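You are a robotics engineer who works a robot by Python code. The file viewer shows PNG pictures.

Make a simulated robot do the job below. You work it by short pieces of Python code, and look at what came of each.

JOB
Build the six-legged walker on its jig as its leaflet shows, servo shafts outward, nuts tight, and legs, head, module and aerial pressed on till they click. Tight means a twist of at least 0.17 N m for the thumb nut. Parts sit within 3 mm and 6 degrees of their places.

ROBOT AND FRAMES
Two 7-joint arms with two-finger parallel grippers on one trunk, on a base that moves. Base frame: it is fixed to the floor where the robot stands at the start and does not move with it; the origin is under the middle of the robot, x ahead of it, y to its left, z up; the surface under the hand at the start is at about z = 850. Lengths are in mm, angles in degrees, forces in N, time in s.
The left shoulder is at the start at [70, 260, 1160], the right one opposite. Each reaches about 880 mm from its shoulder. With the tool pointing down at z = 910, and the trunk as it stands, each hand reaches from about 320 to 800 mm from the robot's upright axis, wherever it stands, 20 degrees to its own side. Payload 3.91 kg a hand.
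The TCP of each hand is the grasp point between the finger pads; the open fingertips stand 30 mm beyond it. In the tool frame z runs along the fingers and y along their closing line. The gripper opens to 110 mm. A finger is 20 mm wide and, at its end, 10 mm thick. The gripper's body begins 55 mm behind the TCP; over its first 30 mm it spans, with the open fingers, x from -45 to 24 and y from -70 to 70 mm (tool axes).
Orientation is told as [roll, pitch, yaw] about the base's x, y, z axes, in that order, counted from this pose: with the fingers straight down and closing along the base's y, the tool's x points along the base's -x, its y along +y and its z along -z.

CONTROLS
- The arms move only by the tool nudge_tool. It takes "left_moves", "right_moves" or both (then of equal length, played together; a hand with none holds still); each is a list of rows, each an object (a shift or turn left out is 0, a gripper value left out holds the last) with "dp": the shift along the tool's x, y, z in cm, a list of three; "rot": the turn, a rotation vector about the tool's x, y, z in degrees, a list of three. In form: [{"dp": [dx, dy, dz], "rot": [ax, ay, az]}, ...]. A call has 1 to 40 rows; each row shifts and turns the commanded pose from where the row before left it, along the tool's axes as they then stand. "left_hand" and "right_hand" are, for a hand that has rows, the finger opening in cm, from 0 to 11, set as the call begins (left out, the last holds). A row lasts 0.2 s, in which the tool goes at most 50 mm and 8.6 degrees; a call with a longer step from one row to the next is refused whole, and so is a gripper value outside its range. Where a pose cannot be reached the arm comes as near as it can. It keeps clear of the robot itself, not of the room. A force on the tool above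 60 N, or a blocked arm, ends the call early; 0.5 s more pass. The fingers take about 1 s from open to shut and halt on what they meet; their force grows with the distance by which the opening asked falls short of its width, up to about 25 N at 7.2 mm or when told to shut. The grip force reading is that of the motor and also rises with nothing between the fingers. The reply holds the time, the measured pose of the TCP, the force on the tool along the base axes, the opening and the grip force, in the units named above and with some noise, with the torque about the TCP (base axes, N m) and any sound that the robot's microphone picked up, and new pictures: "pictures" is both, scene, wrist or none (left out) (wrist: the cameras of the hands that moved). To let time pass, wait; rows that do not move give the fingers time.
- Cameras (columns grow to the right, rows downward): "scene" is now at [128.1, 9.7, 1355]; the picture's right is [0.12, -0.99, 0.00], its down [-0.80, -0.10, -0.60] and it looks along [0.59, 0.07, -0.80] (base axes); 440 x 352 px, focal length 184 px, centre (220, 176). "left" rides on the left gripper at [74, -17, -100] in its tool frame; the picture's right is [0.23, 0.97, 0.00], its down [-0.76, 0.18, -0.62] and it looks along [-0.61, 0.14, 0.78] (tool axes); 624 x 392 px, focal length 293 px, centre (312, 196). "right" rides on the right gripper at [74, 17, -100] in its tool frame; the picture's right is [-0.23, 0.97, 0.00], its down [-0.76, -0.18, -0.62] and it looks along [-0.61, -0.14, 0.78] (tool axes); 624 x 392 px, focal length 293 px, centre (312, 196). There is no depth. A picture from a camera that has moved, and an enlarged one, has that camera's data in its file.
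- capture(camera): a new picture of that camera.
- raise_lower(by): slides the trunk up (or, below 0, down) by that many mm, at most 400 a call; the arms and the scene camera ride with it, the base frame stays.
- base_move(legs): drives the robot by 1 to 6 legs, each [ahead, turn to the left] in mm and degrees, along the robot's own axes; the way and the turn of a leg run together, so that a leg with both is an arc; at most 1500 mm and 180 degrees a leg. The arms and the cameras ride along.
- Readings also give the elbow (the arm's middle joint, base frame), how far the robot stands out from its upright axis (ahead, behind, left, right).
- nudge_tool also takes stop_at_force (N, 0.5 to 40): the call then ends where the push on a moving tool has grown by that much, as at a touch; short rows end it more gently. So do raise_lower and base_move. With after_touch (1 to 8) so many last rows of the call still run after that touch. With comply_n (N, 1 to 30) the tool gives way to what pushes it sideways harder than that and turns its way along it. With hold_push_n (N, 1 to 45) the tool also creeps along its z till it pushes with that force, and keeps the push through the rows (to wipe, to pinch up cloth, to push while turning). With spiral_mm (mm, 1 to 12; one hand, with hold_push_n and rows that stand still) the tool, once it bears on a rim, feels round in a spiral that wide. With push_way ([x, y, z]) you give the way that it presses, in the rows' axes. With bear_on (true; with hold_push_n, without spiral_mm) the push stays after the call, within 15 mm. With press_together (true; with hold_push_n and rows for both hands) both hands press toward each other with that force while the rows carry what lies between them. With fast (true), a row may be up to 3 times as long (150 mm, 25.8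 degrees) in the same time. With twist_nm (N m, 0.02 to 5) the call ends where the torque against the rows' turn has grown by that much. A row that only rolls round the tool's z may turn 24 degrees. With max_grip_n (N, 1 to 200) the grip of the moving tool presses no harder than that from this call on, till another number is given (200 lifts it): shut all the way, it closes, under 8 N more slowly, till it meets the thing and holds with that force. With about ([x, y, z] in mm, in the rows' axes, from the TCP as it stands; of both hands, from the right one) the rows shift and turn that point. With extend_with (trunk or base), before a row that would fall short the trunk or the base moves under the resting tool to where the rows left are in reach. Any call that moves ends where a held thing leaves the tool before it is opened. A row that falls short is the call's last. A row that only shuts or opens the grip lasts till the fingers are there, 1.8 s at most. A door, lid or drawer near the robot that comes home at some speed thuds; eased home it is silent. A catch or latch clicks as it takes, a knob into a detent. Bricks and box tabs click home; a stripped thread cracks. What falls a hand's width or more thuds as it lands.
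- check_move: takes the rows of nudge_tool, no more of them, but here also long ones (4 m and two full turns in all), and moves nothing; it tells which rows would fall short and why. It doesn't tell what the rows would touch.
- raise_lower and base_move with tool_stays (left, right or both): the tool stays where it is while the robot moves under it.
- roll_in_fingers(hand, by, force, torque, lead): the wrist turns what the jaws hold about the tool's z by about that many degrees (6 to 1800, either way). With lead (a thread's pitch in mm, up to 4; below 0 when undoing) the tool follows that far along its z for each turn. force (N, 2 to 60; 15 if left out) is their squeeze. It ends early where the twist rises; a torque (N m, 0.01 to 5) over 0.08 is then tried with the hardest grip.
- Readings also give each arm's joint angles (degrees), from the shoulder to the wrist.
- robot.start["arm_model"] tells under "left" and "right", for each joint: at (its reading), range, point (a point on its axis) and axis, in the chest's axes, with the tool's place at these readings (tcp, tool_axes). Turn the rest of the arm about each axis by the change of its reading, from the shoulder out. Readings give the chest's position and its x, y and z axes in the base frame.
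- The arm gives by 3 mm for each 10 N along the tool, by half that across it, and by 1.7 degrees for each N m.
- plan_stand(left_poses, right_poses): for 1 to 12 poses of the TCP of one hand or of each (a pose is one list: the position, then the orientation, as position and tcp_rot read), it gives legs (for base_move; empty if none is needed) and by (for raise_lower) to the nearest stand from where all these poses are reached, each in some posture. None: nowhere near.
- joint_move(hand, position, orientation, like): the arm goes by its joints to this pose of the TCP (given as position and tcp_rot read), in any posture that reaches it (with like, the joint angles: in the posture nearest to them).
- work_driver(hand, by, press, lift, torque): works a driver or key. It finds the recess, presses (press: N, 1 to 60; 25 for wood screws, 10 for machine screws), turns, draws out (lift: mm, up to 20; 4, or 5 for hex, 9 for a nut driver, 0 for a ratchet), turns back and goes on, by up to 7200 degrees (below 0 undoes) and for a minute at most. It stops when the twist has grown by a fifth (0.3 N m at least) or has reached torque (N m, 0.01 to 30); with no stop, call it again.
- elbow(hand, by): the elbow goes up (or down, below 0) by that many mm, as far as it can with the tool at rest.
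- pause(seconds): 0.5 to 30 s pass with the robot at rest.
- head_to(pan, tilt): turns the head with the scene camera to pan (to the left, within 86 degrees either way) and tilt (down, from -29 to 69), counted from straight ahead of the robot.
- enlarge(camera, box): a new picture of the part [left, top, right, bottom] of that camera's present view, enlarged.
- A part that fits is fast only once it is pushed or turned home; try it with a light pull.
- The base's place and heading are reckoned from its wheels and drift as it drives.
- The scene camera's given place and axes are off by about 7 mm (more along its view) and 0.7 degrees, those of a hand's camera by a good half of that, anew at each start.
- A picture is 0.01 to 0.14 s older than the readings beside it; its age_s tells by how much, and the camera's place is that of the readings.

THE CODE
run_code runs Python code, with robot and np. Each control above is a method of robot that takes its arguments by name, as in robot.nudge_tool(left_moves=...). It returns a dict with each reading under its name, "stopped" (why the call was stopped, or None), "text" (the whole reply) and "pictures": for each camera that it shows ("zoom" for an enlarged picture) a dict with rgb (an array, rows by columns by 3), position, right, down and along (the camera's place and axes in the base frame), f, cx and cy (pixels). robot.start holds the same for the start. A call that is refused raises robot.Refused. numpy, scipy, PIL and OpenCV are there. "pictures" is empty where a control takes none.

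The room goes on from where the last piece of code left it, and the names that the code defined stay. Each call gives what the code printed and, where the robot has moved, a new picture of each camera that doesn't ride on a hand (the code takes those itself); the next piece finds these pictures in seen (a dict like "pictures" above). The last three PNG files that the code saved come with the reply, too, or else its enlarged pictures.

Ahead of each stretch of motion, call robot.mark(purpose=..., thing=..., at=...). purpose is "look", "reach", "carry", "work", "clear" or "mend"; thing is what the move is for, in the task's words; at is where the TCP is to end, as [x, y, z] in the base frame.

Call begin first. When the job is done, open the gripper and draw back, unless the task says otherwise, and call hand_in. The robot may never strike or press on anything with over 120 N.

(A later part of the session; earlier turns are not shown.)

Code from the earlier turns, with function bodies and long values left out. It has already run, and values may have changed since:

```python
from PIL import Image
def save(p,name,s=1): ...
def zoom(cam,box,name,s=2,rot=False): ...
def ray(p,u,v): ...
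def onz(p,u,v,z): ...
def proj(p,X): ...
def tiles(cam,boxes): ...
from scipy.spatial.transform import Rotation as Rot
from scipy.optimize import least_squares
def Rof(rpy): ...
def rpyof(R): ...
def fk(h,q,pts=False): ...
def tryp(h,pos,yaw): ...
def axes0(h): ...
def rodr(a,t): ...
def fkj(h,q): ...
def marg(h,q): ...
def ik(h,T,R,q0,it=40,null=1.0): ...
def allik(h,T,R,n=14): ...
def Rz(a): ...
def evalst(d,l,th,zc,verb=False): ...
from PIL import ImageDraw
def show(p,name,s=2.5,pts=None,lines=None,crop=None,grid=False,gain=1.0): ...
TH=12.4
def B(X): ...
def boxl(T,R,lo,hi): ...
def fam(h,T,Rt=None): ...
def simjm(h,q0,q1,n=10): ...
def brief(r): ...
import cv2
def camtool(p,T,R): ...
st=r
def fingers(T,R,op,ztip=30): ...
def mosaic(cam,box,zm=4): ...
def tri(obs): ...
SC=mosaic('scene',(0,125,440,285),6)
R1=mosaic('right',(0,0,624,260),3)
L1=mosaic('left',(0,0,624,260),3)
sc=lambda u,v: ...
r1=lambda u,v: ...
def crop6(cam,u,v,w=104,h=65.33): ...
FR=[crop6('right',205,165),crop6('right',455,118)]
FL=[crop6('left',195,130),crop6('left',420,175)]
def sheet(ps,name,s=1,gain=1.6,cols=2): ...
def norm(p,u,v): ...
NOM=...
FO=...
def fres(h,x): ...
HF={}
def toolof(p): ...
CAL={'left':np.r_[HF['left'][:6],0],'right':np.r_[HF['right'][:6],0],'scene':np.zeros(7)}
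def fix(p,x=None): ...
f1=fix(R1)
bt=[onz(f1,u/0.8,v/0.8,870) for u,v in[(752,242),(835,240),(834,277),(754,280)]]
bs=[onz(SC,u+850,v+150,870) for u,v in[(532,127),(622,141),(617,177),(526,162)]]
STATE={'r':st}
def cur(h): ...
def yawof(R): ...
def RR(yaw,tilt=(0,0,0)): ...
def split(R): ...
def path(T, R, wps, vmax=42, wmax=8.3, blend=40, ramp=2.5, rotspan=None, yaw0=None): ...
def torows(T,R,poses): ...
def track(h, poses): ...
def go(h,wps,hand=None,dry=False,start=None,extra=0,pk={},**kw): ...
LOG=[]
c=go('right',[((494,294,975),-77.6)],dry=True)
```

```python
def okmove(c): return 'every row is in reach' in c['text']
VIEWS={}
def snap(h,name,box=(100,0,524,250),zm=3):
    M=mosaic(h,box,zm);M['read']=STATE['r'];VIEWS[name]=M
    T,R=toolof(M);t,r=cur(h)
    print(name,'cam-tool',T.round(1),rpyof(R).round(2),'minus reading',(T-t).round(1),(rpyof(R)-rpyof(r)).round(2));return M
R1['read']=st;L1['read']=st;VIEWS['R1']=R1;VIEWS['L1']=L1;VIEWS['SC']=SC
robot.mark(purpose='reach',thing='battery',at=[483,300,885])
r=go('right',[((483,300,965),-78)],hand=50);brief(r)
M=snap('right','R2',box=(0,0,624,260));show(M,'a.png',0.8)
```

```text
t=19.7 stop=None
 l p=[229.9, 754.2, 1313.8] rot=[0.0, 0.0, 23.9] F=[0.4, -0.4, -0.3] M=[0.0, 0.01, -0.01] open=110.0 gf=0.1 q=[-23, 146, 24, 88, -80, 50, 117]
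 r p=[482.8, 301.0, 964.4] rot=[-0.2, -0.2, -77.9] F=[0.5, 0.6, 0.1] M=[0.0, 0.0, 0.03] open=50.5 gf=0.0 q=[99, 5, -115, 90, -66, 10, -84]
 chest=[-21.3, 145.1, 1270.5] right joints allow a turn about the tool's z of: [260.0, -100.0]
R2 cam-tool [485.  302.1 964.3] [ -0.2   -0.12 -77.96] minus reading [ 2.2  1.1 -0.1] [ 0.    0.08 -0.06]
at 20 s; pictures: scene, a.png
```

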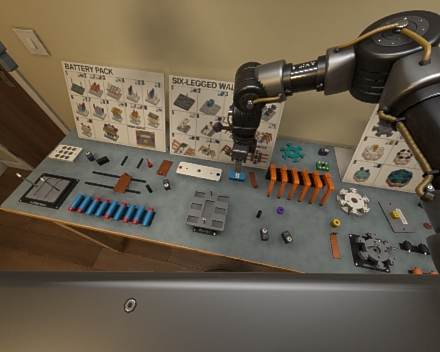

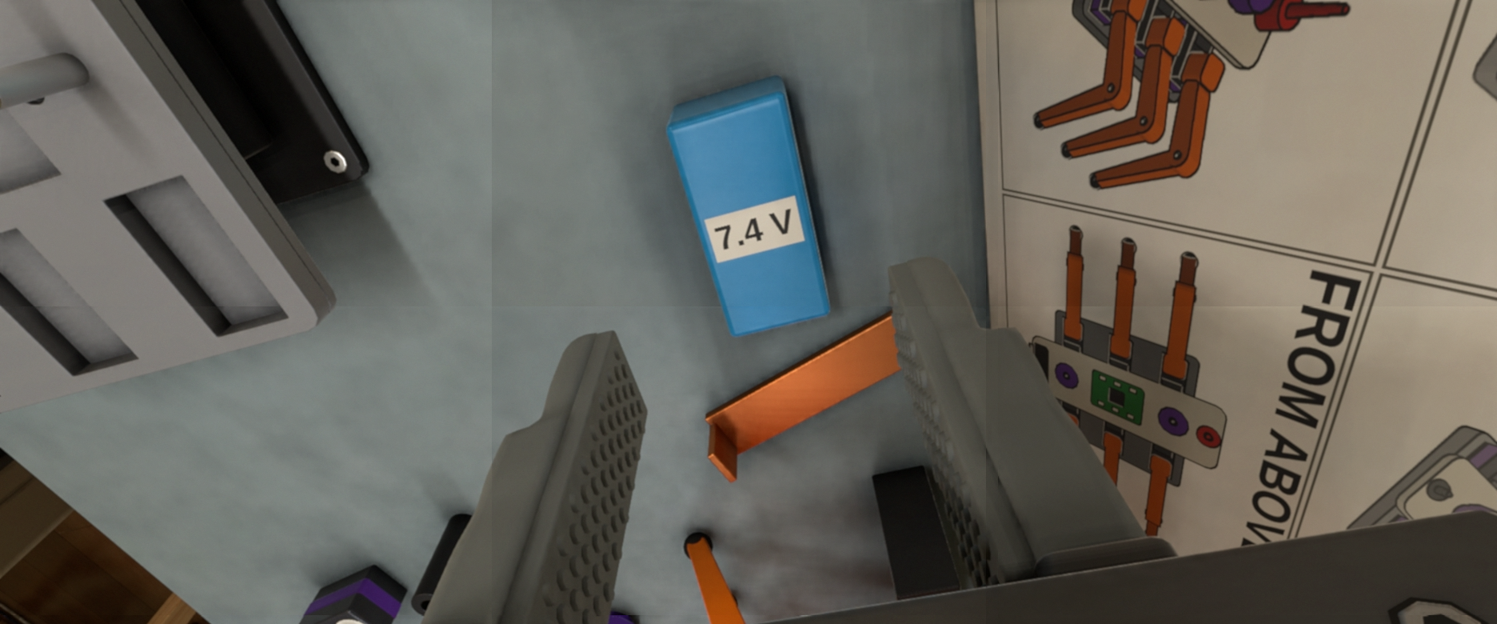

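```python
from scipy import ndimage as ndi
r2=lambda u,v:(VIEWS['R2'],u/0.8,v/0.8)
F=lambda o:(fix(o[0]),o[1],o[2])
PT={}
for n,a,b in[('lab1',(802,243),(704,220)),('lab2',(803,277),(795,196)),('lab3',(787,277),(805,240)),('lab4',(785,243),(717,263)),('RFfi',(884,85),(184,176)),('RFfo',(825,87),(286,317)),('RFno',(822,47),(218,336)),('RFni',(884,45),(105,199)),('ln1',(717,364),(1067,375)),('ln2',(718,399),(1173,421)),('lg1',(783,338),(1003,192)),('lg2',(794,438),(1380,268)),('foot',(611,179),(697,542))]:
    X,e=tri([F(r1(*a)),F(r2(*b))]);X2,e2=tri([r1(*a),r2(*b)]);PT[n]=X;print(n,X,B(X),e,'| uncorrected',X2,e2)
```

```text
lab1 [469.66 304.21 867.41] [524.03 196.26 867.41] [2.09 2.09] | uncorrected [468.52 306.09 848.51] [3.19 3.19]
lab2 [493.38 310.36 870.01] [548.51 197.17 870.01] [2.06 2.06] | uncorrected [495.39 313.02 848.4 ] [3.9 3.9]
lab3 [495.89 298.85 869.64] [548.5  185.39 869.64] [2.35 2.35] | uncorrected [498.01 300.46 849.68] [4.63 4.63]
lab4 [472.16 292.3  867.06] [523.91 184.09 867.06] [2.32 2.32] | uncorrected [471.31 293.16 849.35] [3.87 3.87]
RFfi [358.64 326.39 892.8 ] [420.36 241.76 892.8 ] [1.99 1.99] | uncorrected [347.48 329.19 885.63] [0.39 0.39]
RFfo [366.03 292.42 892.91] [420.28 207.   892.91] [2.05 2.05] | uncorrected [355.92 292.85 886.17] [0.92 0.92]
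RFno [346.09 286.56 891.82] [399.55 205.55 891.82] [1.22 1.22] | uncorrected [335.1  286.61 886.46] [0.19 0.19]
RFni [338.63 321.23 892.48] [399.71 241.02 892.48] [1.1 1.1] | uncorrected [326.65 323.52 886.88] [1.5 1.5]
ln1 [571.24 259.78 879.03] [613.7  131.06 879.03] [2.02 2.02] | uncorrected [579.07 260.44 865.81] [7.37 7.37]
ln2 [585.14 263.72 908.46] [628.12 131.92 908.46] [2.86 2.86] | uncorrected [592.49 265.73 900.2 ] [9.1 9.1]
lg1 [547.69 307.61 864.69] [600.97 182.83 864.69] [2.18 2.18] | uncorrected [556.8  310.94 840.91] [6.21 6.21]
lg2 [580.97 319.95 948.3 ] [636.12 187.73 948.3 ] [1.12 1.12] | uncorrected [586.88 326.03 943.53] [8.2 8.2]
foot [456.   165.94 847.33] [480.99  64.15 847.33] [2.21 2.21] | uncorrected [454.54 160.03 837.85] [5.07 5.07]
at 20 s; pictures: none, as the robot has not moved
```

```python
def gray(p):
    if 'g' not in p: p['g']=np.asarray(p['rgb']).astype(np.float32)@np.array([.33,.34,.33],np.float32)
    return p['g']
def rect(p,O,e1,e2,n1,n2,res,rgb=False):
    a=(np.arange(n1)-(n1-1)/2)*res;b=(np.arange(n2)-(n2-1)/2)*res
    X=np.array(O)+a[None,:,None]*np.array(e1)+b[:,None,None]*np.array(e2)
    uv=proj(p,X.reshape(-1,3)).reshape(n2,n1,2).astype(np.float32)-.5
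    src=np.asarray(p['rgb']) if rgb else gray(p)
    im=cv2.remap(src,uv[...,0],uv[...,1],cv2.INTER_LINEAR)
    ok=(uv[...,0]>0)&(uv[...,1]>0)&(uv[...,0]<src.shape[1]-1)&(uv[...,1]<src.shape[0]-1)&((X-p['position'])@p['along']>10)
    return im,ok
def match(pa,pb,X,e1,e2,size=16,srch=8,res=.25,blur=.5,hp=None):
    n=int(size/res)|1;m=n+2*int(srch/res)
    A,oa=rect(pa,X,e1,e2,n,n,res);Bm,ob=rect(pb,X,e1,e2,m,m,res)
    if not oa.all() or ob.mean()<.9: return None
    A=cv2.GaussianBlur(A,(0,0),blur/res);Bm=cv2.GaussianBlur(Bm,(0,0),blur/res)
    gy,gx=np.gradient(A);ev=np.linalg.eigvalsh([[np.mean(gx*gx),np.mean(gx*gy)],[np.mean(gx*gy),np.mean(gy*gy)]])
    if ev[0]<.2*ev[1]: return None
    C=cv2.matchTemplate(Bm,A,cv2.TM_CCOEFF_NORMED);j,i=np.unravel_index(C.argmax(),C.shape)
    if min(i,j)<1 or max(i,j)>C.shape[0]-2: return None
    sub=lambda a,b,c:(a-c)/(2*(a-2*b+c))
    di=i+sub(*C[j,i-1:i+2])-(m-n)/2;dj=j+sub(*C[j-1:j+2,i])-(m-n)/2
    return C[j,i],X+res*(di*np.array(e1)+dj*np.array(e2)),np.sqrt(ev[0])
U=Rz(TH)@[1,0,0];V=Rz(TH)@[0,1,0];Z=np.array([0,0,1.])
W=lambda u,v,z:Rz(TH)@np.array([u,v,z],float)
up=PT['lg2']-PT['lg1'];up-=V*(up@V);up/=np.linalg.norm(up);print(up,np.degrees(np.arcsin(up[2])))
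FX={k:fix(v) for k,v in VIEWS.items()}
O=PT['lg1']+up*110+V*110
ims=[rect(FX[k],O,-V,-up,900,560,.5,True)[0] for k in('R1','R2','SC','L1')]
sheet([{'rgb':i} for i in ims],'a.png',.9,1.2)
```

```text
[0.38 0.08 0.92] 67.19839370129698
at 20 s; pictures: a.png
```

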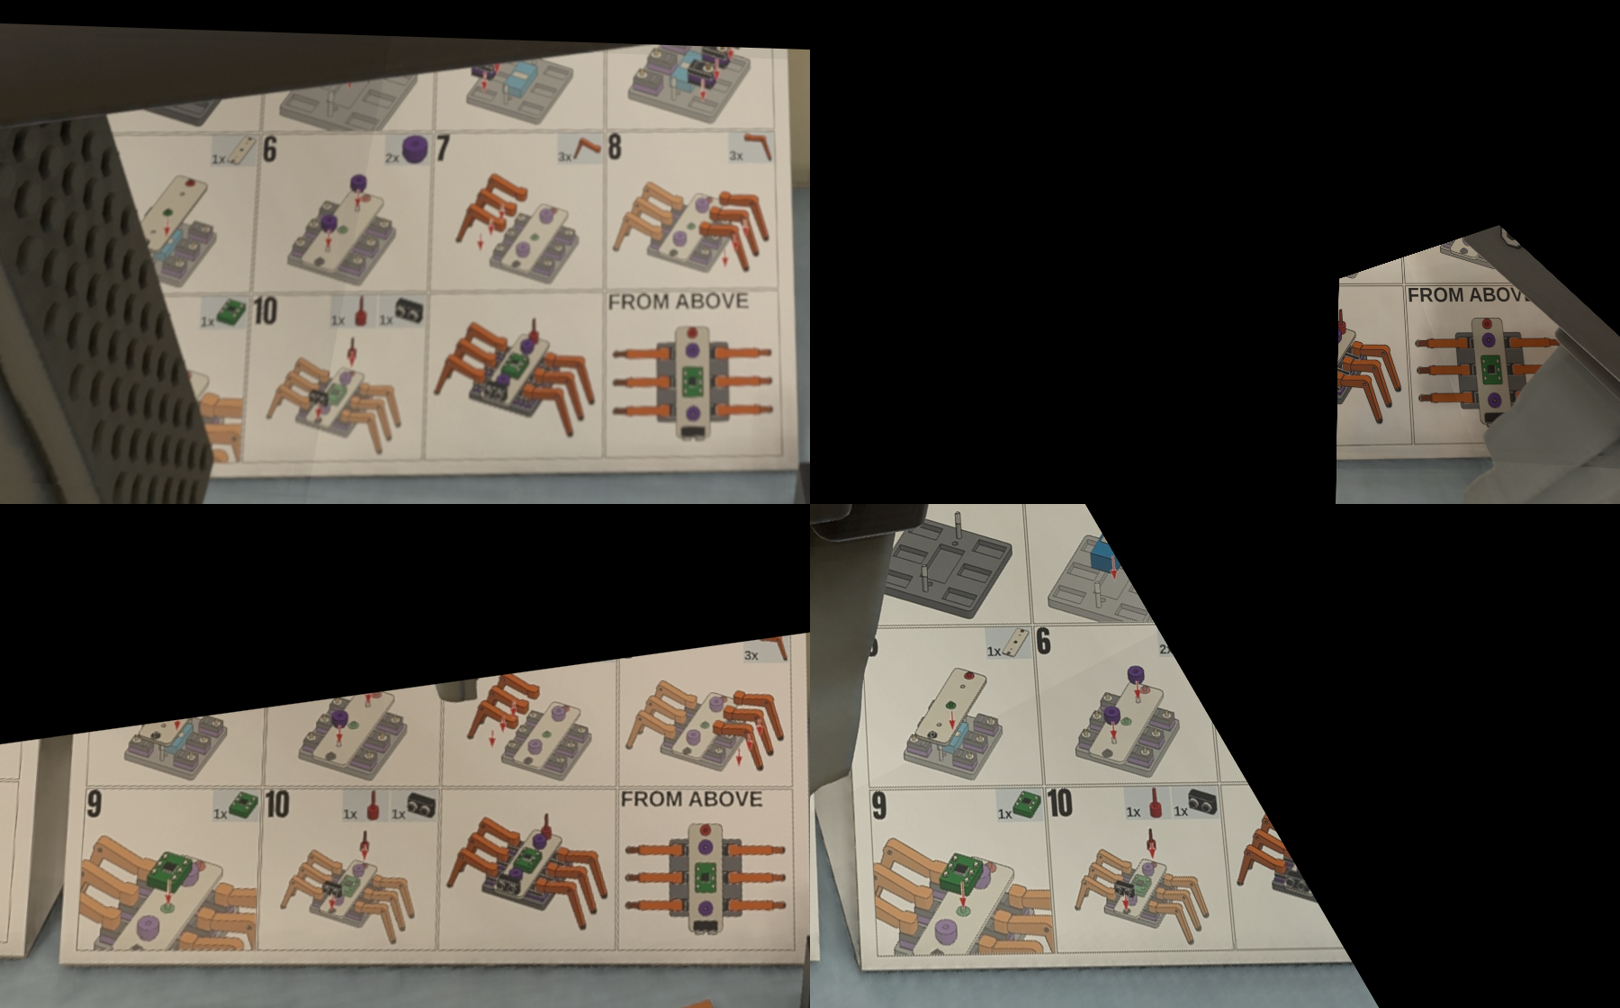

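```python
def collect(ref,others,pts,e1,e2,tag,thr=.88,**kw):
    out=[]
    for X in pts:
        obs=[]
        for k in others:
            m=match(FX[ref],FX[k],X,e1,e2,**kw)
            if m and m[0]>thr and m[2]>kw.get('minc',.05): obs.append((k,*proj(FX[k],m[1])))
        if obs: out.append(dict(X=np.array(X),obs=[(ref,*proj(FX[ref],X))]+obs,tag=tag))
    return out
grid=[PT['lg1']+up*a+V*b for a in np.arange(8,170,15) for b in np.arange(-95,300,15)]
TRK=collect('SC',['R1','R2','L1'],grid,V,up,'leaf',size=18,srch=12)
print(len(TRK),{k:sum(any(o[0]==k for o in t['obs']) for t in TRK) for k in VIEWS})
gridt=[W(u,v,850) for u in np.arange(280,600,22) for v in np.arange(-150,900,22)]
ims=[rect(FX[k],W(470,300,850),-V,-U,1100,480,.8,True)[0] for k in('R1','R2','SC','L1')]
sheet([{'rgb':i} for i in ims],'a.png',.8,1.2)
```

```text
160 {'R1': 141, 'L1': 42, 'SC': 160, 'R2': 10}
at 20 s; pictures: a.png
```

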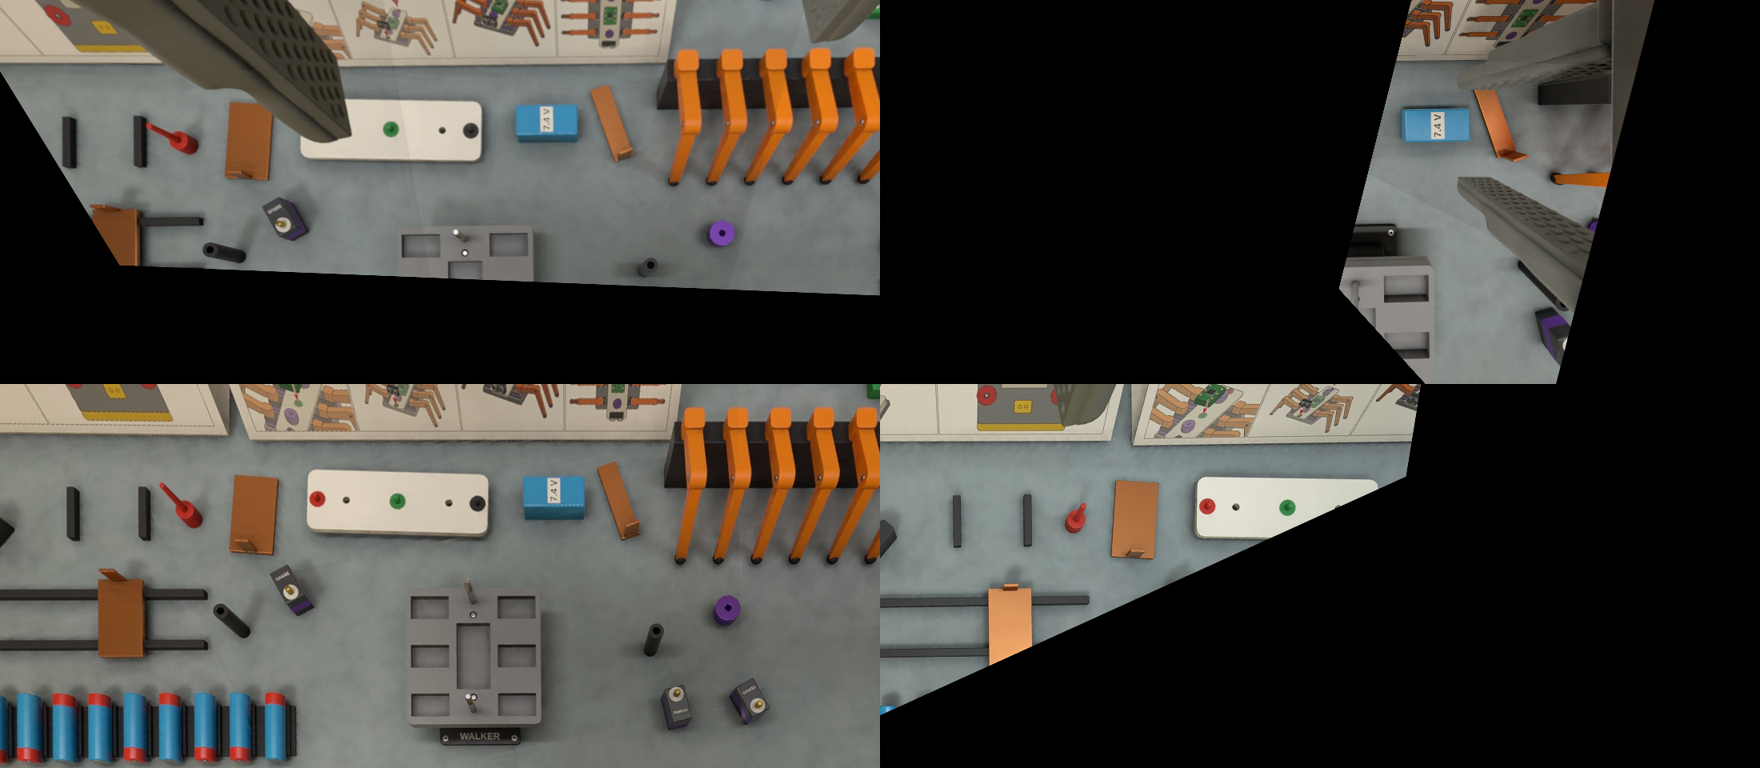

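```python
grid=[PT['lg1']+up*a+V*b for a in np.arange(8,170,18) for b in list(np.arange(340,690,22))+list(np.arange(-700,-410,22))]
TRK+=collect('SC',['R1','L1'],grid,V,up,'leaf',size=18,srch=14)
TRK+=collect('R2',['R1','SC'],[PT['lg1']+up*a+V*b for a in np.arange(5,110,9) for b in np.arange(-70,40,9)],V,up,'leaf',size=14,srch=12)
man=[((86,143),851),((143,157),851),((188,70),851),((134,59),851),((233,103),858),((272,111),858),((344,125),858),((417,139),858),((459,147),858),((575,150),870),((644,132),851),((671,131),851),((835,358),864),((415,292),893),((146,209),875)]
for (u,v),z in man:
    TRK+=collect('SC',['R1','R2','L1'],[onz(SC,u+850,v+150,z)],U,V,'free',thr=.8,size=16 if z<890 else 10,srch=14)
for n,a,b,c in [('RFfi',(884,85),(184,176),(461,272)),('RFfo',(825,87),(286,317),(520,283)),('RFno',(822,47),(218,336),(514,314)),('RFni',(884,45),(105,199),(453,304))]:
    TRK.append(dict(X=PT[n],obs=[('R1',*r1(*a)[1:]),('R2',*r2(*b)[1:]),('SC',*sc(*c)[1:])],tag='man'))
for a,b in [((443,344),(18,229)),((505,355),(136,357)),((499,391),(75,376))]:
    TRK.append(dict(X=PT['RFno'],obs=[('R2',*r2(*b)[1:]),('SC',*sc(*a)[1:])],tag='man'))
print(len(TRK),[[o[0] for o in t['obs']] for t in TRK if t['tag']=='free'])
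CAMS=['scene','left','right']
def BA(usek=True,usef=True,useread=False,verb=True,posesig=None):
    names=sorted({o[0] for t in TRK for o in t['obs']});ix={n:i for i,n in enumerate(names)}
    ti=np.array([i for i,t in enumerate(TRK) for o in t['obs']]);vi=np.array([ix[o[0]] for t in TRK for o in t['obs']])
    nn=np.array([norm(VIEWS[o[0]],o[1],o[2]) for t in TRK for o in t['obs']])
    sg=np.array([(2.5 if t['tag']=='man' else 1)*(0.0006 if VIEWS[o[0]]['cam']=='scene' else 0.0008) for t in TRK for o in t['obs']])
    ci=np.array([CAMS.index(VIEWS[n]['cam']) for n in names])
    def views():
        for n in names:
            p=VIEWS[n]
            if useread and p['cam']!='scene':
                h=p['cam'];T=np.array(p['read'][h+'_position']);R=Rof(p['read'][h+'_tcp_rot']);A=NOM[h][1]@R.T
                p=dict(cam=h,position=T+R@NOM[h][0],right=A[0],down=A[1],along=A[2],f=p['f'])
            yield p
    VS=list(views())
    def und(n,x): 
        n=n/(1+x[...,6:7]/100);return n*(1+x[...,7:8]/100*(n**2).sum(-1,keepdims=True))
    def res(x,full=False):
        c=x[:24].reshape(3,8);fx=[fix(p,c[k]) for p,k in zip(VS,ci)]
        Pn=np.array([p['position'] for p in fx])
        if posesig: Pn=Pn+x[25:].reshape(-1,3)
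        O=Pn[vi];A=np.array([[p['right'],p['down'],p['along']] for p in fx])[vi]
        n=und(nn,c[ci[vi]]);d=np.einsum('ij,ijk->ik',np.c_[n,np.ones(len(n))],A);d/=np.linalg.norm(d,axis=1)[:,None]
        w=1/(sg*np.linalg.norm(X0[ti]-O,axis=1))**2
        P=(np.eye(3)-d[:,:,None]*d[:,None,:])*w[:,None,None];M=np.zeros((len(TRK),3,3));b=np.zeros((len(TRK),3))
        np.add.at(M,ti,P);np.add.at(b,ti,np.einsum('ijk,ik->ij',P,O));X=np.linalg.solve(M,b[...,None])[...,0]
        Y=np.einsum('ijk,ik->ij',A,X[ti]-O);e=(Y[:,:2]/Y[:,2:]-n)/sg[:,None]
        fr=[]
        for h in('left','right'):
            k=c[CAMS.index(h)];cc=NOM[h][0]+k[:3];Ah=Rot.from_rotvec(np.radians(k[3:6])).as_matrix()@NOM[h][1]
            for Xf,nf in FO[h]:
                Xf=np.array(Xf,float);Xf[0]*=x[24]/20;Yf=Ah@(Xf-cc);fr+=list(Yf[:2]-und(nf,k)*Yf[2])
        pr=c/np.array([[7,7,12,.7,.7,.7,2 if usef else .001,5 if usek else .001],[6,6,6,.4,.4,.4,2 if usef else .001,5 if usek else .001],[6,6,6,.4,.4,.4,2 if usef else .001,5 if usek else .001]])
        if full: return X,e,np.array(fr)
        e=e/(1+(e**2).sum(1,keepdims=True)/4)**.25*.5
        return np.r_[e.ravel(),np.array(fr)/.15,pr.ravel(),x[24]-19.5,x[25:]/(posesig or 1)]
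    X0=np.array([t['X'] for t in TRK])
    x0=np.r_[np.concatenate([np.r_[CAL[c][:7],0] for c in CAMS]),19.5,np.zeros(3*len(names) if posesig else 0)]
    s=least_squares(res,x0,x_scale=1,diff_step=None);X,e,fr=res(s.x,True)
    if verb:
        print('cost %.1f'%s.cost,'pad',s.x[24].round(2),'fing',np.abs(fr).max().round(2));print(s.x[:24].reshape(3,8))
        print({n:np.median(np.linalg.norm(e[vi==i],axis=1)).round(2) for n,i in ix.items()}, s.x[25:].reshape(-1,3) if posesig else '')
        print('free z',np.array([X[i,2] for i,t in enumerate(TRK) if t['tag'] in('free','man')]).round(1))
    return s.x,X,e
for a in[(False,False,False),(False,True,False),(True,True,False),(False,False,True),(True,True,True)]:
    print(a);x,X,e=BA(*a)
```

```text
286 [['SC', 'R1'], ['SC', 'R1'], ['SC', 'L1'], ['SC', 'R1', 'L1'], ['SC', 'L1'], ['SC', 'L1'], ['SC', 'R1', 'L1'], ['SC', 'R1'], ['SC', 'R1'], ['SC', 'R1', 'R2'], ['SC', 'R1'], ['SC', 'R1'], ['SC', 'R1'], ['SC', 'R1'], ['SC', 'R1']]
(False, False, False)
cost 68.7 pad 19.23 fing 0.32
[[-5.15  0.06  1.98  0.15 -0.09  0.54 -0.   -0.  ]
 [ 1.07 -1.43 -5.98 -0.04 -0.06 -0.41  0.   -0.  ]
 [-9.32 -3.34 10.85  0.62  0.43 -0.72 -0.    0.  ]]
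{'L1': np.float64(0.17), 'R1': np.float64(0.14), 'R2': np.float64(0.23), 'SC': np.float64(0.13)} 
free z [852.1 850.4 849.6 848.9 863.4 863.1 863.7 863.9 864.8 872.  849.3 851.9 869.  896.7 876.8 896.1 896.3 896.  895.9 896.  896.4 895.6]
(False, True, False)
cost 68.3 pad 19.23 fing 0.32
[[-6.12  0.46  0.85  0.14 -0.16  0.52  0.03 -0.  ]
 [ 1.46 -1.21 -6.84 -0.13  0.03 -0.39  0.58  0.  ]
 [-9.49 -3.27 11.05  0.63  0.47 -0.72 -0.18  0.  ]]
{'L1': np.float64(0.16), 'R1': np.float64(0.14), 'R2': np.float64(0.22), 'SC': np.float64(0.12)} 
free z [851.8 850.  849.5 848.9 863.3 863.  863.5 863.5 864.3 871.6 848.9 851.4 868.2 895.9 876.1 895.9 896.1 895.8 895.6 895.7 896.1 895.4]
(True, True, False)
cost 68.1 pad 19.23 fing 0.31
[[-6.1   0.42  1.62  0.14 -0.15  0.51 -0.2   0.17]
 [ 1.35 -1.29 -6.63 -0.11 -0.   -0.39  0.44  0.03]
 [-9.61 -3.3  11.28  0.64  0.47 -0.73 -0.32  0.28]]
{'L1': np.float64(0.15), 'R1': np.float64(0.14), 'R2': np.float64(0.22), 'SC': np.float64(0.12)} 
free z [853.  851.  850.1 849.6 863.7 863.4 863.9 863.6 864.4 871.6 848.8 851.3 868.5 896.3 877.2 895.9 896.1 895.7 895.6 895.8 896.2 895.5]
(False, False, True)
cost 67.4 pad 19.23 fing 0.28
[[-6.88  2.42 -0.91  0.15 -0.25  0.45  0.   -0.  ]
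 [ 0.83 -1.25 -6.17 -0.16 -0.03 -0.38  0.    0.  ]
 [-8.91 -3.13 11.16  0.85  0.47 -0.76  0.    0.  ]]
{'L1': np.float64(0.14), 'R1': np.float64(0.13), 'R2': np.float64(0.18), 'SC': np.float64(0.1)} 
free z [850.9 849.2 849.  848.3 862.7 862.3 862.8 863.1 864.  871.7 848.4 851.  868.5 896.2 875.8 895.8 896.  895.7 895.5 895.6 896.1 895.4]
(True, True, True)
cost 67.2 pad 19.24 fing 0.27
[[-6.29  2.25 -0.17  0.15 -0.2   0.44 -0.06  0.1 ]
 [ 1.07 -1.27 -6.46 -0.16 -0.02 -0.37  0.29  0.28]
 [-8.84 -3.17 11.1   0.85  0.45 -0.77  0.09  0.15]]
{'L1': np.float64(0.14), 'R1': np.float64(0.13), 'R2': np.float64(0.17), 'SC': np.float64(0.1)} 
free z [851.8 850.  848.9 848.3 862.8 862.6 863.3 863.4 864.3 872.  848.5 851.1 869.  896.9 876.8 895.9 896.2 895.8 895.7 895.8 896.3 895.6]
at 20 s; pictures: none, as the robot has not moved
```

```python
x,X,e=BA(False,False,False,verb=False)
for i,c in enumerate(CAMS): CAL[c]=np.r_[x[8*i:8*i+6],0]
for t,Xi in zip(TRK,X): t['X']=Xi
FX={k:fix(v) for k,v in VIEWS.items()}
def dirs(yaw): return Rz(yaw)@[1,0,0],Rz(yaw)@[0,1,0]
def ortho(p,C,yaw,w,h,res=.1,lines=(),step=10,gain=1.3):
    e1,e2=dirs(yaw);n1,n2=int(w/res),int(h/res)
    a,_=rect(p,C,e1,-e2,n1,n2,res,True);im=Image.fromarray((255*(a/255.)**(1/gain)).astype('uint8'));d=ImageDraw.Draw(im)
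    for k in np.arange(-(w//2//step)*step,w/2,step): d.line([n1/2+k/res,0,n1/2+k/res,8],fill=(255,255,0));d.text((n1/2+k/res+2,8),str(int(k)),fill=(255,255,0))
    for k in np.arange(-(h//2//step)*step,h/2,step): d.line([0,n2/2-k/res,8,n2/2-k/res],fill=(255,255,0));d.text((10,n2/2-k/res-5),str(int(k)),fill=(255,255,0))
    o=np.array(p['position'])
    def f(X):
        X=np.array(X,float);X=o+(X-o)*(C[2]-o[2])/(X[2]-o[2])-C;return (n1/2+X@e1/res-.5,n2/2-X@e2/res-.5)
    for L in lines: d.line([f(X) for X in L],fill=(0,255,0))
    return im
def row(ims,name):
    Wd=sum(i.width for i in ims);H=max(i.height for i in ims);o=Image.new('RGB',(Wd,H));x=0
    for i in ims:o.paste(i,(x,0));x+=i.width
    o.save(name)
def rectl(c,yaw,L,Wd,cut=1.5,sides=(0,1,2,3)):
    e1,e2=dirs(yaw);c=np.array(c,float);o=[]
    for i,(n,t,a,b) in enumerate(((e1,e2,L,Wd),(e2,e1,Wd,L),(-e1,e2,L,Wd),(-e2,e1,Wd,L))):
        if i in sides:o.append([c+n*a/2-t*(b/2-cut),c+n*a/2+t*(b/2-cut)])
    return o
def circl(c,r,n=20,a0=0,a1=360):
    P=[np.array(c,float)+r*np.array([np.cos(a),np.sin(a),0]) for a in np.radians(np.linspace(a0,a1,n+1))];return [[P[i],P[i+1]] for i in range(n)]
def smooth(p):
    if 'sm' not in p: p['sm']=cv2.GaussianBlur(np.sqrt(np.asarray(p['rgb']).astype(np.float32)*255),(0,0),1.0)
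    return p['sm']
def efit(model,x0,views,srch=(2,1,.6,.5),fixed=(),prior=None,ds=1.0,verb=True):
    x=np.array(x0,float);free=[i for i in range(len(x)) if i not in fixed]
    def segs(x,k):
        try: return np.array(model(x,k))
        except TypeError: return np.array(model(x))
    for sr in srch:
        D=[]
        for k,p in enumerate(views):
            S=segs(x,k)
            if len(S)==0: continue
            n=np.maximum(1,(np.linalg.norm(S[:,1]-S[:,0],axis=1)/ds).round().astype(int))
            si=np.repeat(np.arange(len(S)),n);t=np.concatenate([(np.arange(m)+.5)/m for m in n])
            Xs=S[si,0]+(S[si,1]-S[si,0])*t[:,None];uv=proj(p,Xs);tg=proj(p,S[si,1])-proj(p,S[si,0]);tg/=np.linalg.norm(tg,axis=1)[:,None];nr=np.c_[-tg[:,1],tg[:,0]]
            pm=p['f']/((Xs-p['position'])@p['along']);m=max(3,int(np.ceil(sr*pm.mean()*2)));o=np.arange(-m-1,m+2)*.5
            im=smooth(p);prof=0
            for sh in(-1.5,0,1.5):
                Q=(uv[:,None]+nr[:,None]*o[None,:,None]+tg[:,None]*sh-.5).astype(np.float32);prof=prof+cv2.remap(im,Q[...,0],Q[...,1],cv2.INTER_LINEAR)/3
            g=np.linalg.norm(prof[:,2:]-prof[:,:-2],axis=2);o=o[1:-1];gw=g*np.exp(-.5*(o/(o.max()*.9))**2)
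            j=gw.argmax(1)
            for _ in range(3):
                jj=np.clip(j,1,len(o)-2);ar=np.arange(len(j));j=jj+np.argmax(np.c_[g[ar,jj-1],g[ar,jj],g[ar,jj+1]],1)-1
            ok=(j>0)&(j<len(o)-1)&(uv>6).all(1)&(uv[:,0]<im.shape[1]-6)&(uv[:,1]<im.shape[0]-6);j=np.clip(j,1,len(o)-2)
            a,b,c=g[ar,j-1],g[ar,j],g[ar,j+1];off=o[j]+.5*np.clip((a-c)/(2*(a-2*b+c)-1e-9),-1,1);ok&=b>1.5
            D.append((k,si[ok],t[ok],(uv+nr*off[:,None])[ok],nr[ok],pm[ok],np.minimum(1,b[ok]/6)))
        def res(y,raw=False):
            xx=x.copy();xx[free]=y;out=[]
            for k,si,t,q,nr,pm,w in D:
                S=segs(xx,k);e=((proj(views[k],S[si,0]+(S[si,1]-S[si,0])*t[:,None])-q)*nr).sum(1)
                out.append(e/pm if raw else e*w)
            if raw: return out
            if prior: out.append(np.array([(xx[i]-m)/s for i,(m,s) in prior.items()])*3)
            return np.concatenate(out)
        s=least_squares(res,x[free],loss='soft_l1' if sr>1.2 else 'cauchy',f_scale=.7);x[free]=s.x
    if verb: print('fit',x.round(2),'n,med',[(len(e),float(np.median(np.abs(e)).round(2))) for e in res(s.x,True)])
    return x
lab=lambda x:rectl(x[:3],x[3],x[4],x[5],.8)
xb=efit(lab,[484,301,872,102,12,24],[FX['R2'],FX['R1'],FX['SC']])
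bat=lambda x:rectl(x[:3],x[3],x[4],x[5],3)
xb2=efit(bat,[*xb[:4],58,28],[FX['R2']],fixed=(2,))
row([ortho(FX['R2'],xb[:3],xb[3],80,50,.1,lab(xb)+bat(xb2)),ortho(FX['R1'],xb[:3],xb[3],80,50,.1,lab(xb)+bat(xb2))],'a.png')
Cj=W(372,268,896)
row([ortho(FX['SC'],Cj,TH-90,150,160,.2),ortho(FX['R2'],Cj,TH-90,150,160,.2)],'b.png')
```

```text
fit [484.47 300.67 871.93 103.08  12.18  24.11] n,med [(68, 0.03), (68, 0.24), (68, 0.13)]
fit [484.89 300.71 871.93 103.18  57.06  29.56] n,med [(150, 0.03)]
at 20 s; pictures: a.png, b.png
```

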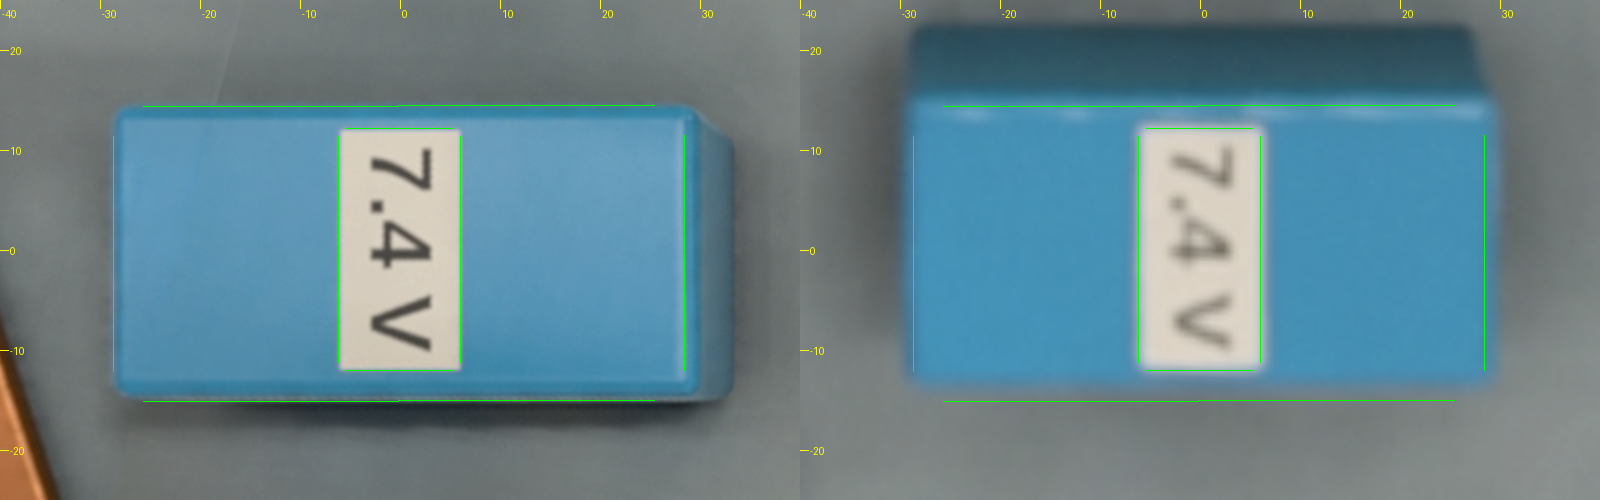

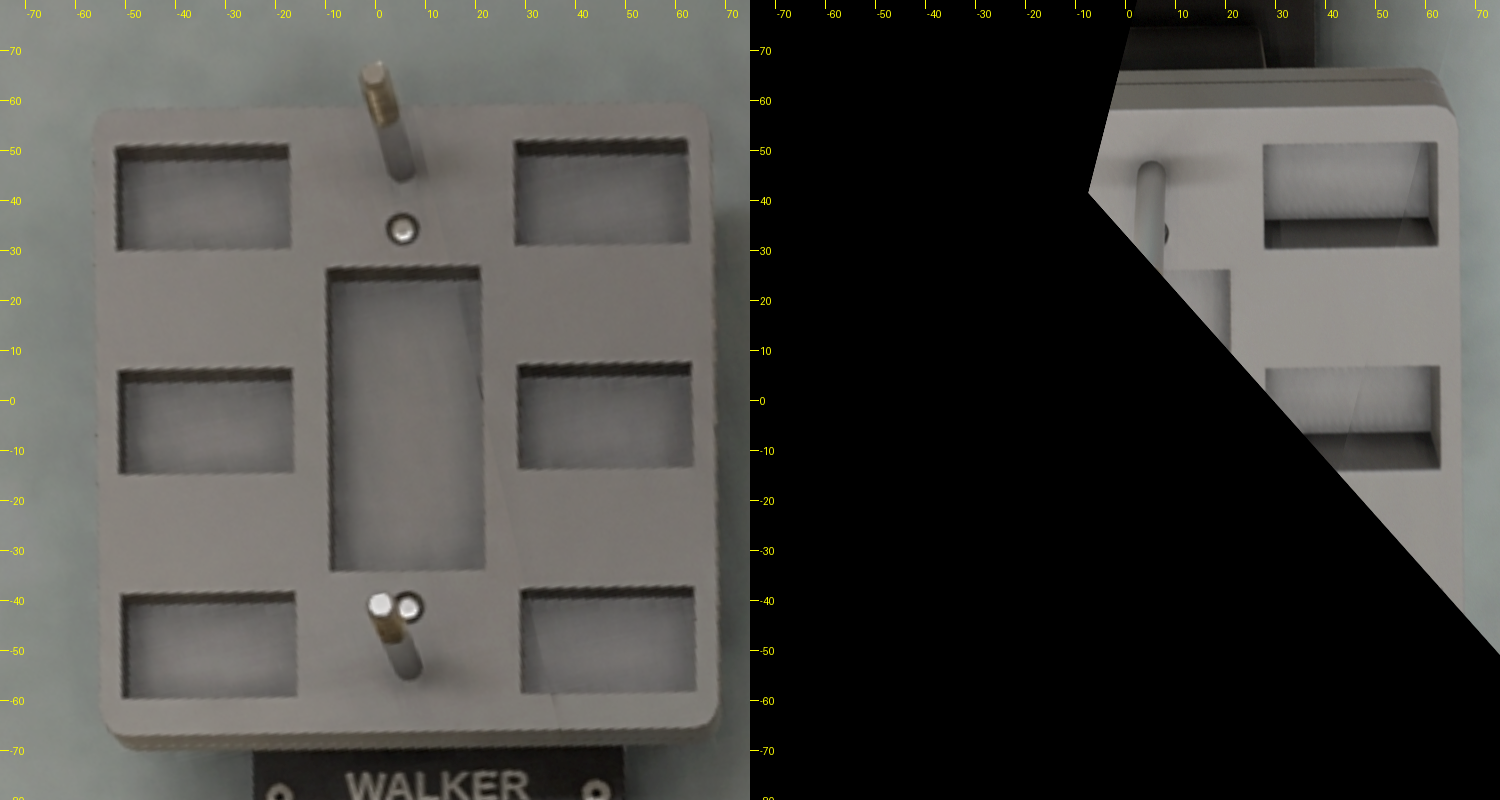

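```python
def jigm(x,which=range(7)):
    e1,e2=dirs(x[3]);c=np.array(x[:3]);o=[]
    P=[(x[4],x[5]),(0,x[5]),(-x[4],x[5]),(x[4],-x[5]),(0,-x[5]),(-x[4],-x[5])]
    for i in which:
        o+=rectl(c+e1*P[i][0]+e2*P[i][1],x[3],x[6],x[7]) if i<6 else rectl(c,x[3],x[8],x[9])
    return o
xj=efit(lambda x,k:jigm(x,[range(7),[3,4],[0,3]][k]),[*W(368.3,262,896),13,45,40,21,35,61,31],[FX['SC'],FX['R2'],FX['R1']],srch=(1,.7,.5))
def pose(h):
    p=robot.capture(camera=h)['pictures'][h];p['cam']=h;return toolof(p)
cur_read=cur
def cur(h): return pose(h)
def snap(h,name,box=(100,0,524,250),zm=3):
    M=mosaic(h,box,zm);M['read']=STATE['r'];VIEWS[name]=M;FX[name]=fix(M)
    T,R=toolof(M);t,r=cur_read(h)
    print(name,'cam-tool',T.round(1),rpyof(R).round(2),'minus reading',(T-t).round(1),(rpyof(R)-rpyof(r)).round(2));return FX[name]
def grip(h,op,n=1,**kw):
    r=robot.nudge_tool(**{h+'_moves':[{'dp':[0,0,0]}]*n,h+'_hand':op/10},**kw);STATE['r']=r;LOG.append(r);return r
def bh(r,h):
    known=('time_s','left_','right_','trunk travel','robot x','stands out','chest','head pan')
    ex=[l for l in r['text'].split('\n') if not l.startswith(known) and 'joints allow' not in l]
    print('t=%.1f %s p=%s rot=%s F=%s M=%s open=%s gf=%s q=%s cz=%s'%(r['time_s'],h[0],r[h+'_position'],r[h+'_tcp_rot'],r[h+'_ft_force'],r[h+'_moment'],r[h+'_opening'],r[h+'_grasp_force'],np.round(r[h+'_joint angles']).astype(int).tolist(),r['chest position'][2]),*ex)
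g=np.array([xb[0],xb[1],890.]);yg=xb[3]-180
r=go('right',[(g+[0,0,35],yg),(g,yg)],pk=dict(vmax=25));bh(r,'right')
r=grip('right',0);bh(r,'right')
M=snap('right','R3',box=(200,60,460,240),zm=4);show(M,'a.png',1,lines=lab(xb))
```

```text
fit [303.14 334.88 896.32  13.25  44.65  39.76  20.97  34.92  60.87  31.23] n,med [(772, 0.11), (170, 0.03), (185, 0.29)]
t=21.3 r p=[483.3, 300.0, 891.4] rot=[0.2, 0.1, -77.1] F=[0.3, 0.0, 0.1] M=[-0.03, -0.01, -0.04] open=50.5 gf=0.1 q=[92, 4, -119, 85, -62, 4, -87] cz=1270.5
t=22.1 r p=[483.0, 300.4, 890.9] rot=[0.2, 0.0, -76.7] F=[0.1, -0.8, 0.1] M=[0.02, -0.03, -0.03] open=29.2 gf=24.3 q=[92, 4, -119, 85, -62, 4, -88] cz=1270.5
R3 cam-tool [484.5 300.  891.3] [  0.18  -0.14 -76.74] minus reading [ 1.5 -0.4  0.4] [-0.02 -0.14 -0.04]
at 22 s; pictures: scene, a.png
```

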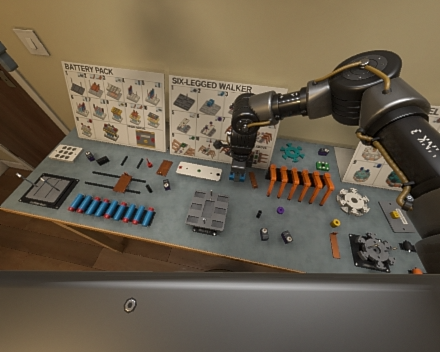

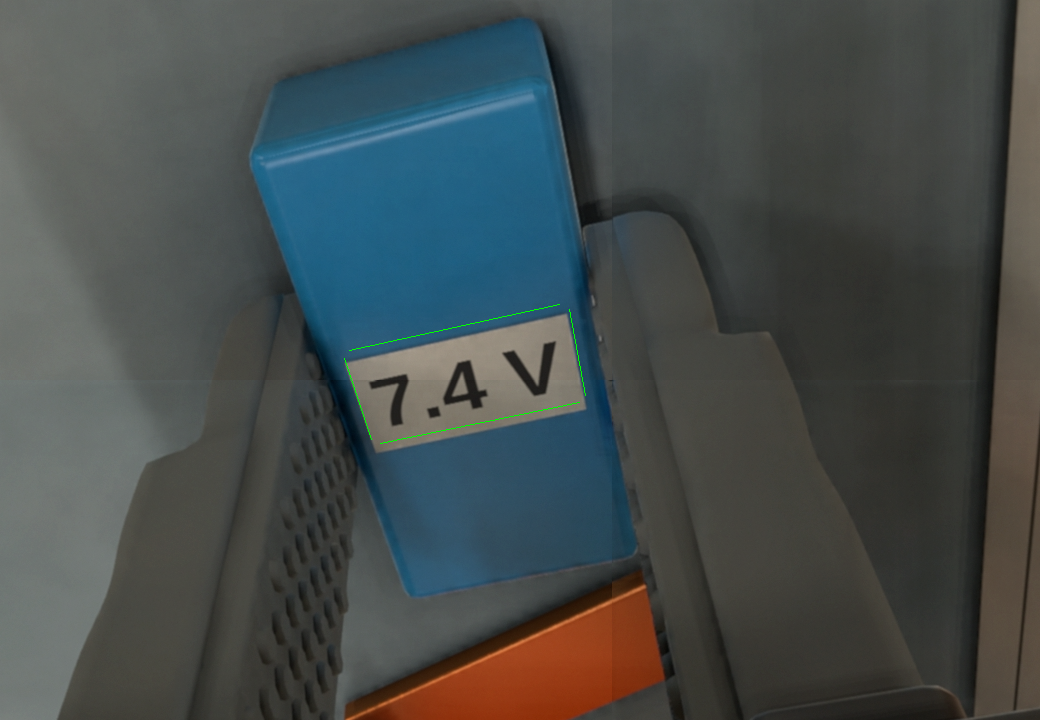

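```python
def J(a,b,z): 
    e1,e2=dirs(xj[3]);return np.r_[(np.array(xj[:3])+a*e1+b*e2)[:2],z]
def inhand(name,X,yaw):
    T,R=toolof(VIEWS[name]);return R.T@(np.array(X)-T),((yaw-yawof(R)+90)%180)-90
x3=efit(lab,[484.5,300,872,103.1,12.1,24.1],[FX['R3']],fixed=(4,5))
x3b=efit(lab,[484.5,300,872,103.1,12.1,24.1],[FX['R3']],fixed=(2,))
off,dy=inhand('R3',x3b[:3],x3b[3]);print(off,dy)
def toolfor(X,yawobj,off,dy):
    y=yawobj-dy;return np.array(X)-RR(y)@off,y
P,y=toolfor(J(0,0,896.3+9+22),xj[3]-180,off,dy);print(P,y)
T,R=cur('right')
wp=[(np.r_[T[:2],992],yawof(R)-3),(np.r_[P[:2],995],y),(P,y)]
robot.mark(purpose='carry',thing='battery',at=list(J(0,0,930)))
r=go('right',wp,pk=dict(blend=[45,30]));bh(r,'right')
M=snap('right','R4',box=(0,0,624,260));show(M,'a.png',.85,lines=jigm(xj))
```

```text
fit [484.59 299.11 871.28 103.25  12.1   24.1 ] n,med [(68, 0.0)]
fit [484.57 299.55 872.   103.25  12.01  23.94] n,med [(64, 0.0)]
[-0.43 -0.08 19.32] -0.008936354570494132
[303.58 334.9  946.62] -166.7403906824974
t=25.7 r p=[302.3, 332.5, 946.9] rot=[-0.1, -0.1, -166.5] F=[-0.5, 0.8, -1.3] M=[0.0, -0.05, 0.02] open=29.2 gf=25.1 q=[97, -10, -110, 107, -68, 0, 36] cz=1270.1
R4 cam-tool [303.4 333.1 946.4] [  -0.08   -0.06 -166.57] minus reading [ 1.1  0.6 -0.5] [ 0.02  0.04 -0.07]
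at 26 s; pictures: scene, a.png
```

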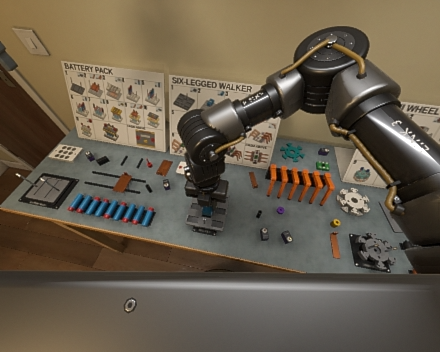

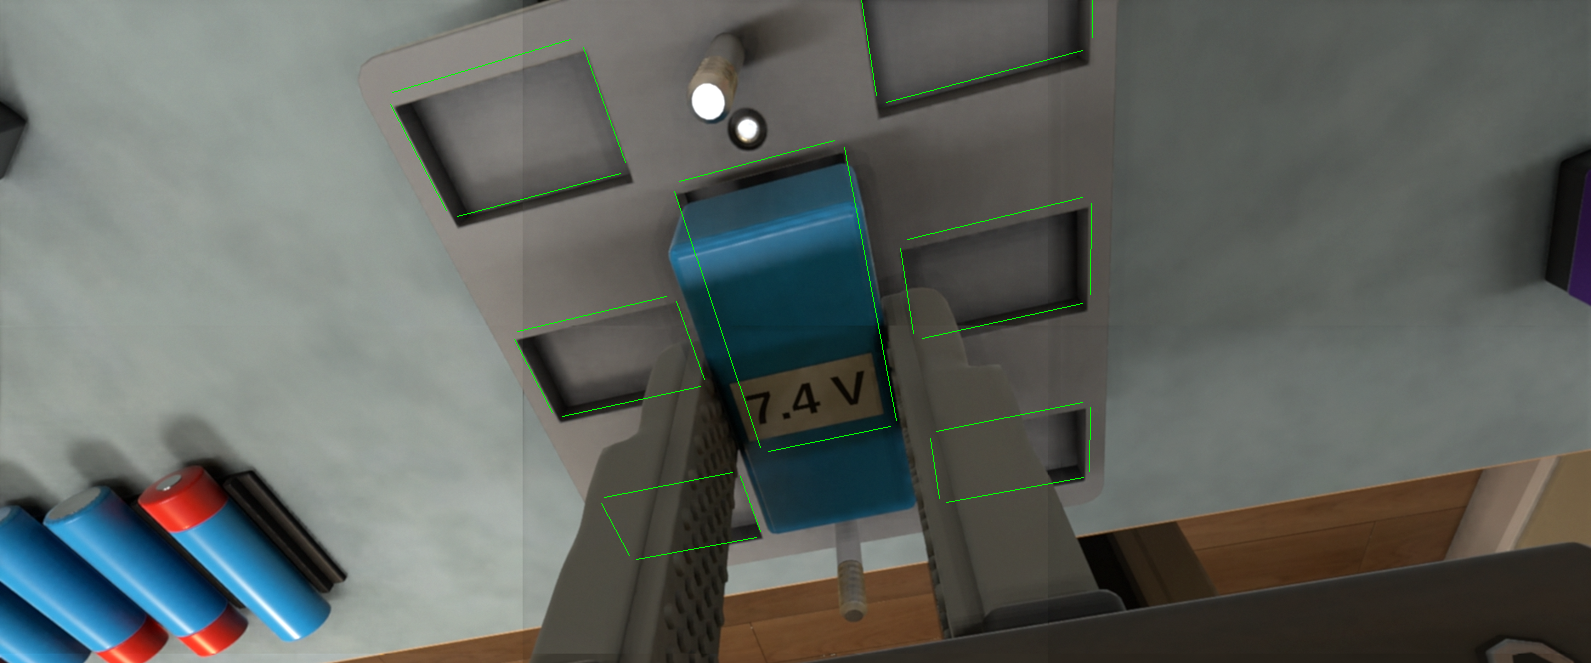

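```python
def jigs(x,spec):
    # spec: {pocket:(sides)} sides 0 far,1 left,2 near,3 right
    e1,e2=dirs(x[3]);c=np.array(x[:3]);o=[]
    P=[(x[4],x[5]),(0,x[5]),(-x[4],x[5]),(x[4],-x[5]),(0,-x[5]),(-x[4],-x[5])]
    for i,s in spec.items():
        o+=rectl(c+e1*P[i][0]+e2*P[i][1],x[3],x[6],x[7],sides=s) if i<6 else rectl(c,x[3],x[8],x[9],sides=s)
    return o
spec={0:(0,1,2,3),1:(0,1,2),3:(1,2,3),4:(0,2,3),5:(3,),6:(0,)}
x0=xj.copy();x0[:3]+=-1.3*U
x4=efit(lambda x:jigs(x,spec),x0,[FX['R4']],srch=(.8,.5,.4),fixed=(2,9))
x0=x4.copy();x0[4]=45
x4b=efit(lambda x:jigs(x,spec),x0,[FX['R4']],srch=(.8,.5,.4),fixed=(4,9))
T,R=toolof(VIEWS['R4'])
xl=efit(lab,[*(T+R@off),yawof(R),12,24],[FX['R4']],fixed=(4,5));print(inhand('R4',xl[:3],xl[3]))
for k,sp in(('R2',{3:(0,1,2,3),4:(0,1,2,3)}),('R1',{0:(0,1,2,3),3:(0,1,2,3)}),('SC',{i:(0,1,2,3) for i in range(7)})):
    xx=x4b.copy();xx[:3]=xj[:3];print(k,end=' ');efit(lambda x:jigs(x,sp),xx,[FX[k]],srch=(1,.6,.5),fixed=(4,5,6,7,8,9))
show(FX['R4'],'a.png',1.2,lines=jigs(x4b,spec)+lab(xl),crop=(400,0,1400,760))
```

```text
fit [301.44 334.61 896.32  12.99  44.27  39.43  20.89  34.68  62.41  31.23] n,med [(345, 0.04)]
fit [300.31 334.61 894.    12.99  45.    40.08  21.23  35.26  63.42  31.23] n,med [(345, 0.04)]
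fit [ 303.2   333.09  927.39 -166.5    12.     24.  ] n,med [(64, 0.03)]
(array([-0.21, -0.05, 19.01]), np.float64(0.06274958098711636))
R2 fit [301.39 334.66 894.61  13.04  45.    40.08  21.23  35.26  63.42  31.23] n,med [(170, 0.04)]
R1 fit [302.85 335.97 892.97  13.05  45.    40.08  21.23  35.26  63.42  31.23] n,med [(200, 0.07)]
SC fit [304.33 335.47 893.39  13.17  45.    40.08  21.23  35.26  63.42  31.23] n,med [(720, 0.05)]
at 26 s; pictures: a.png
```

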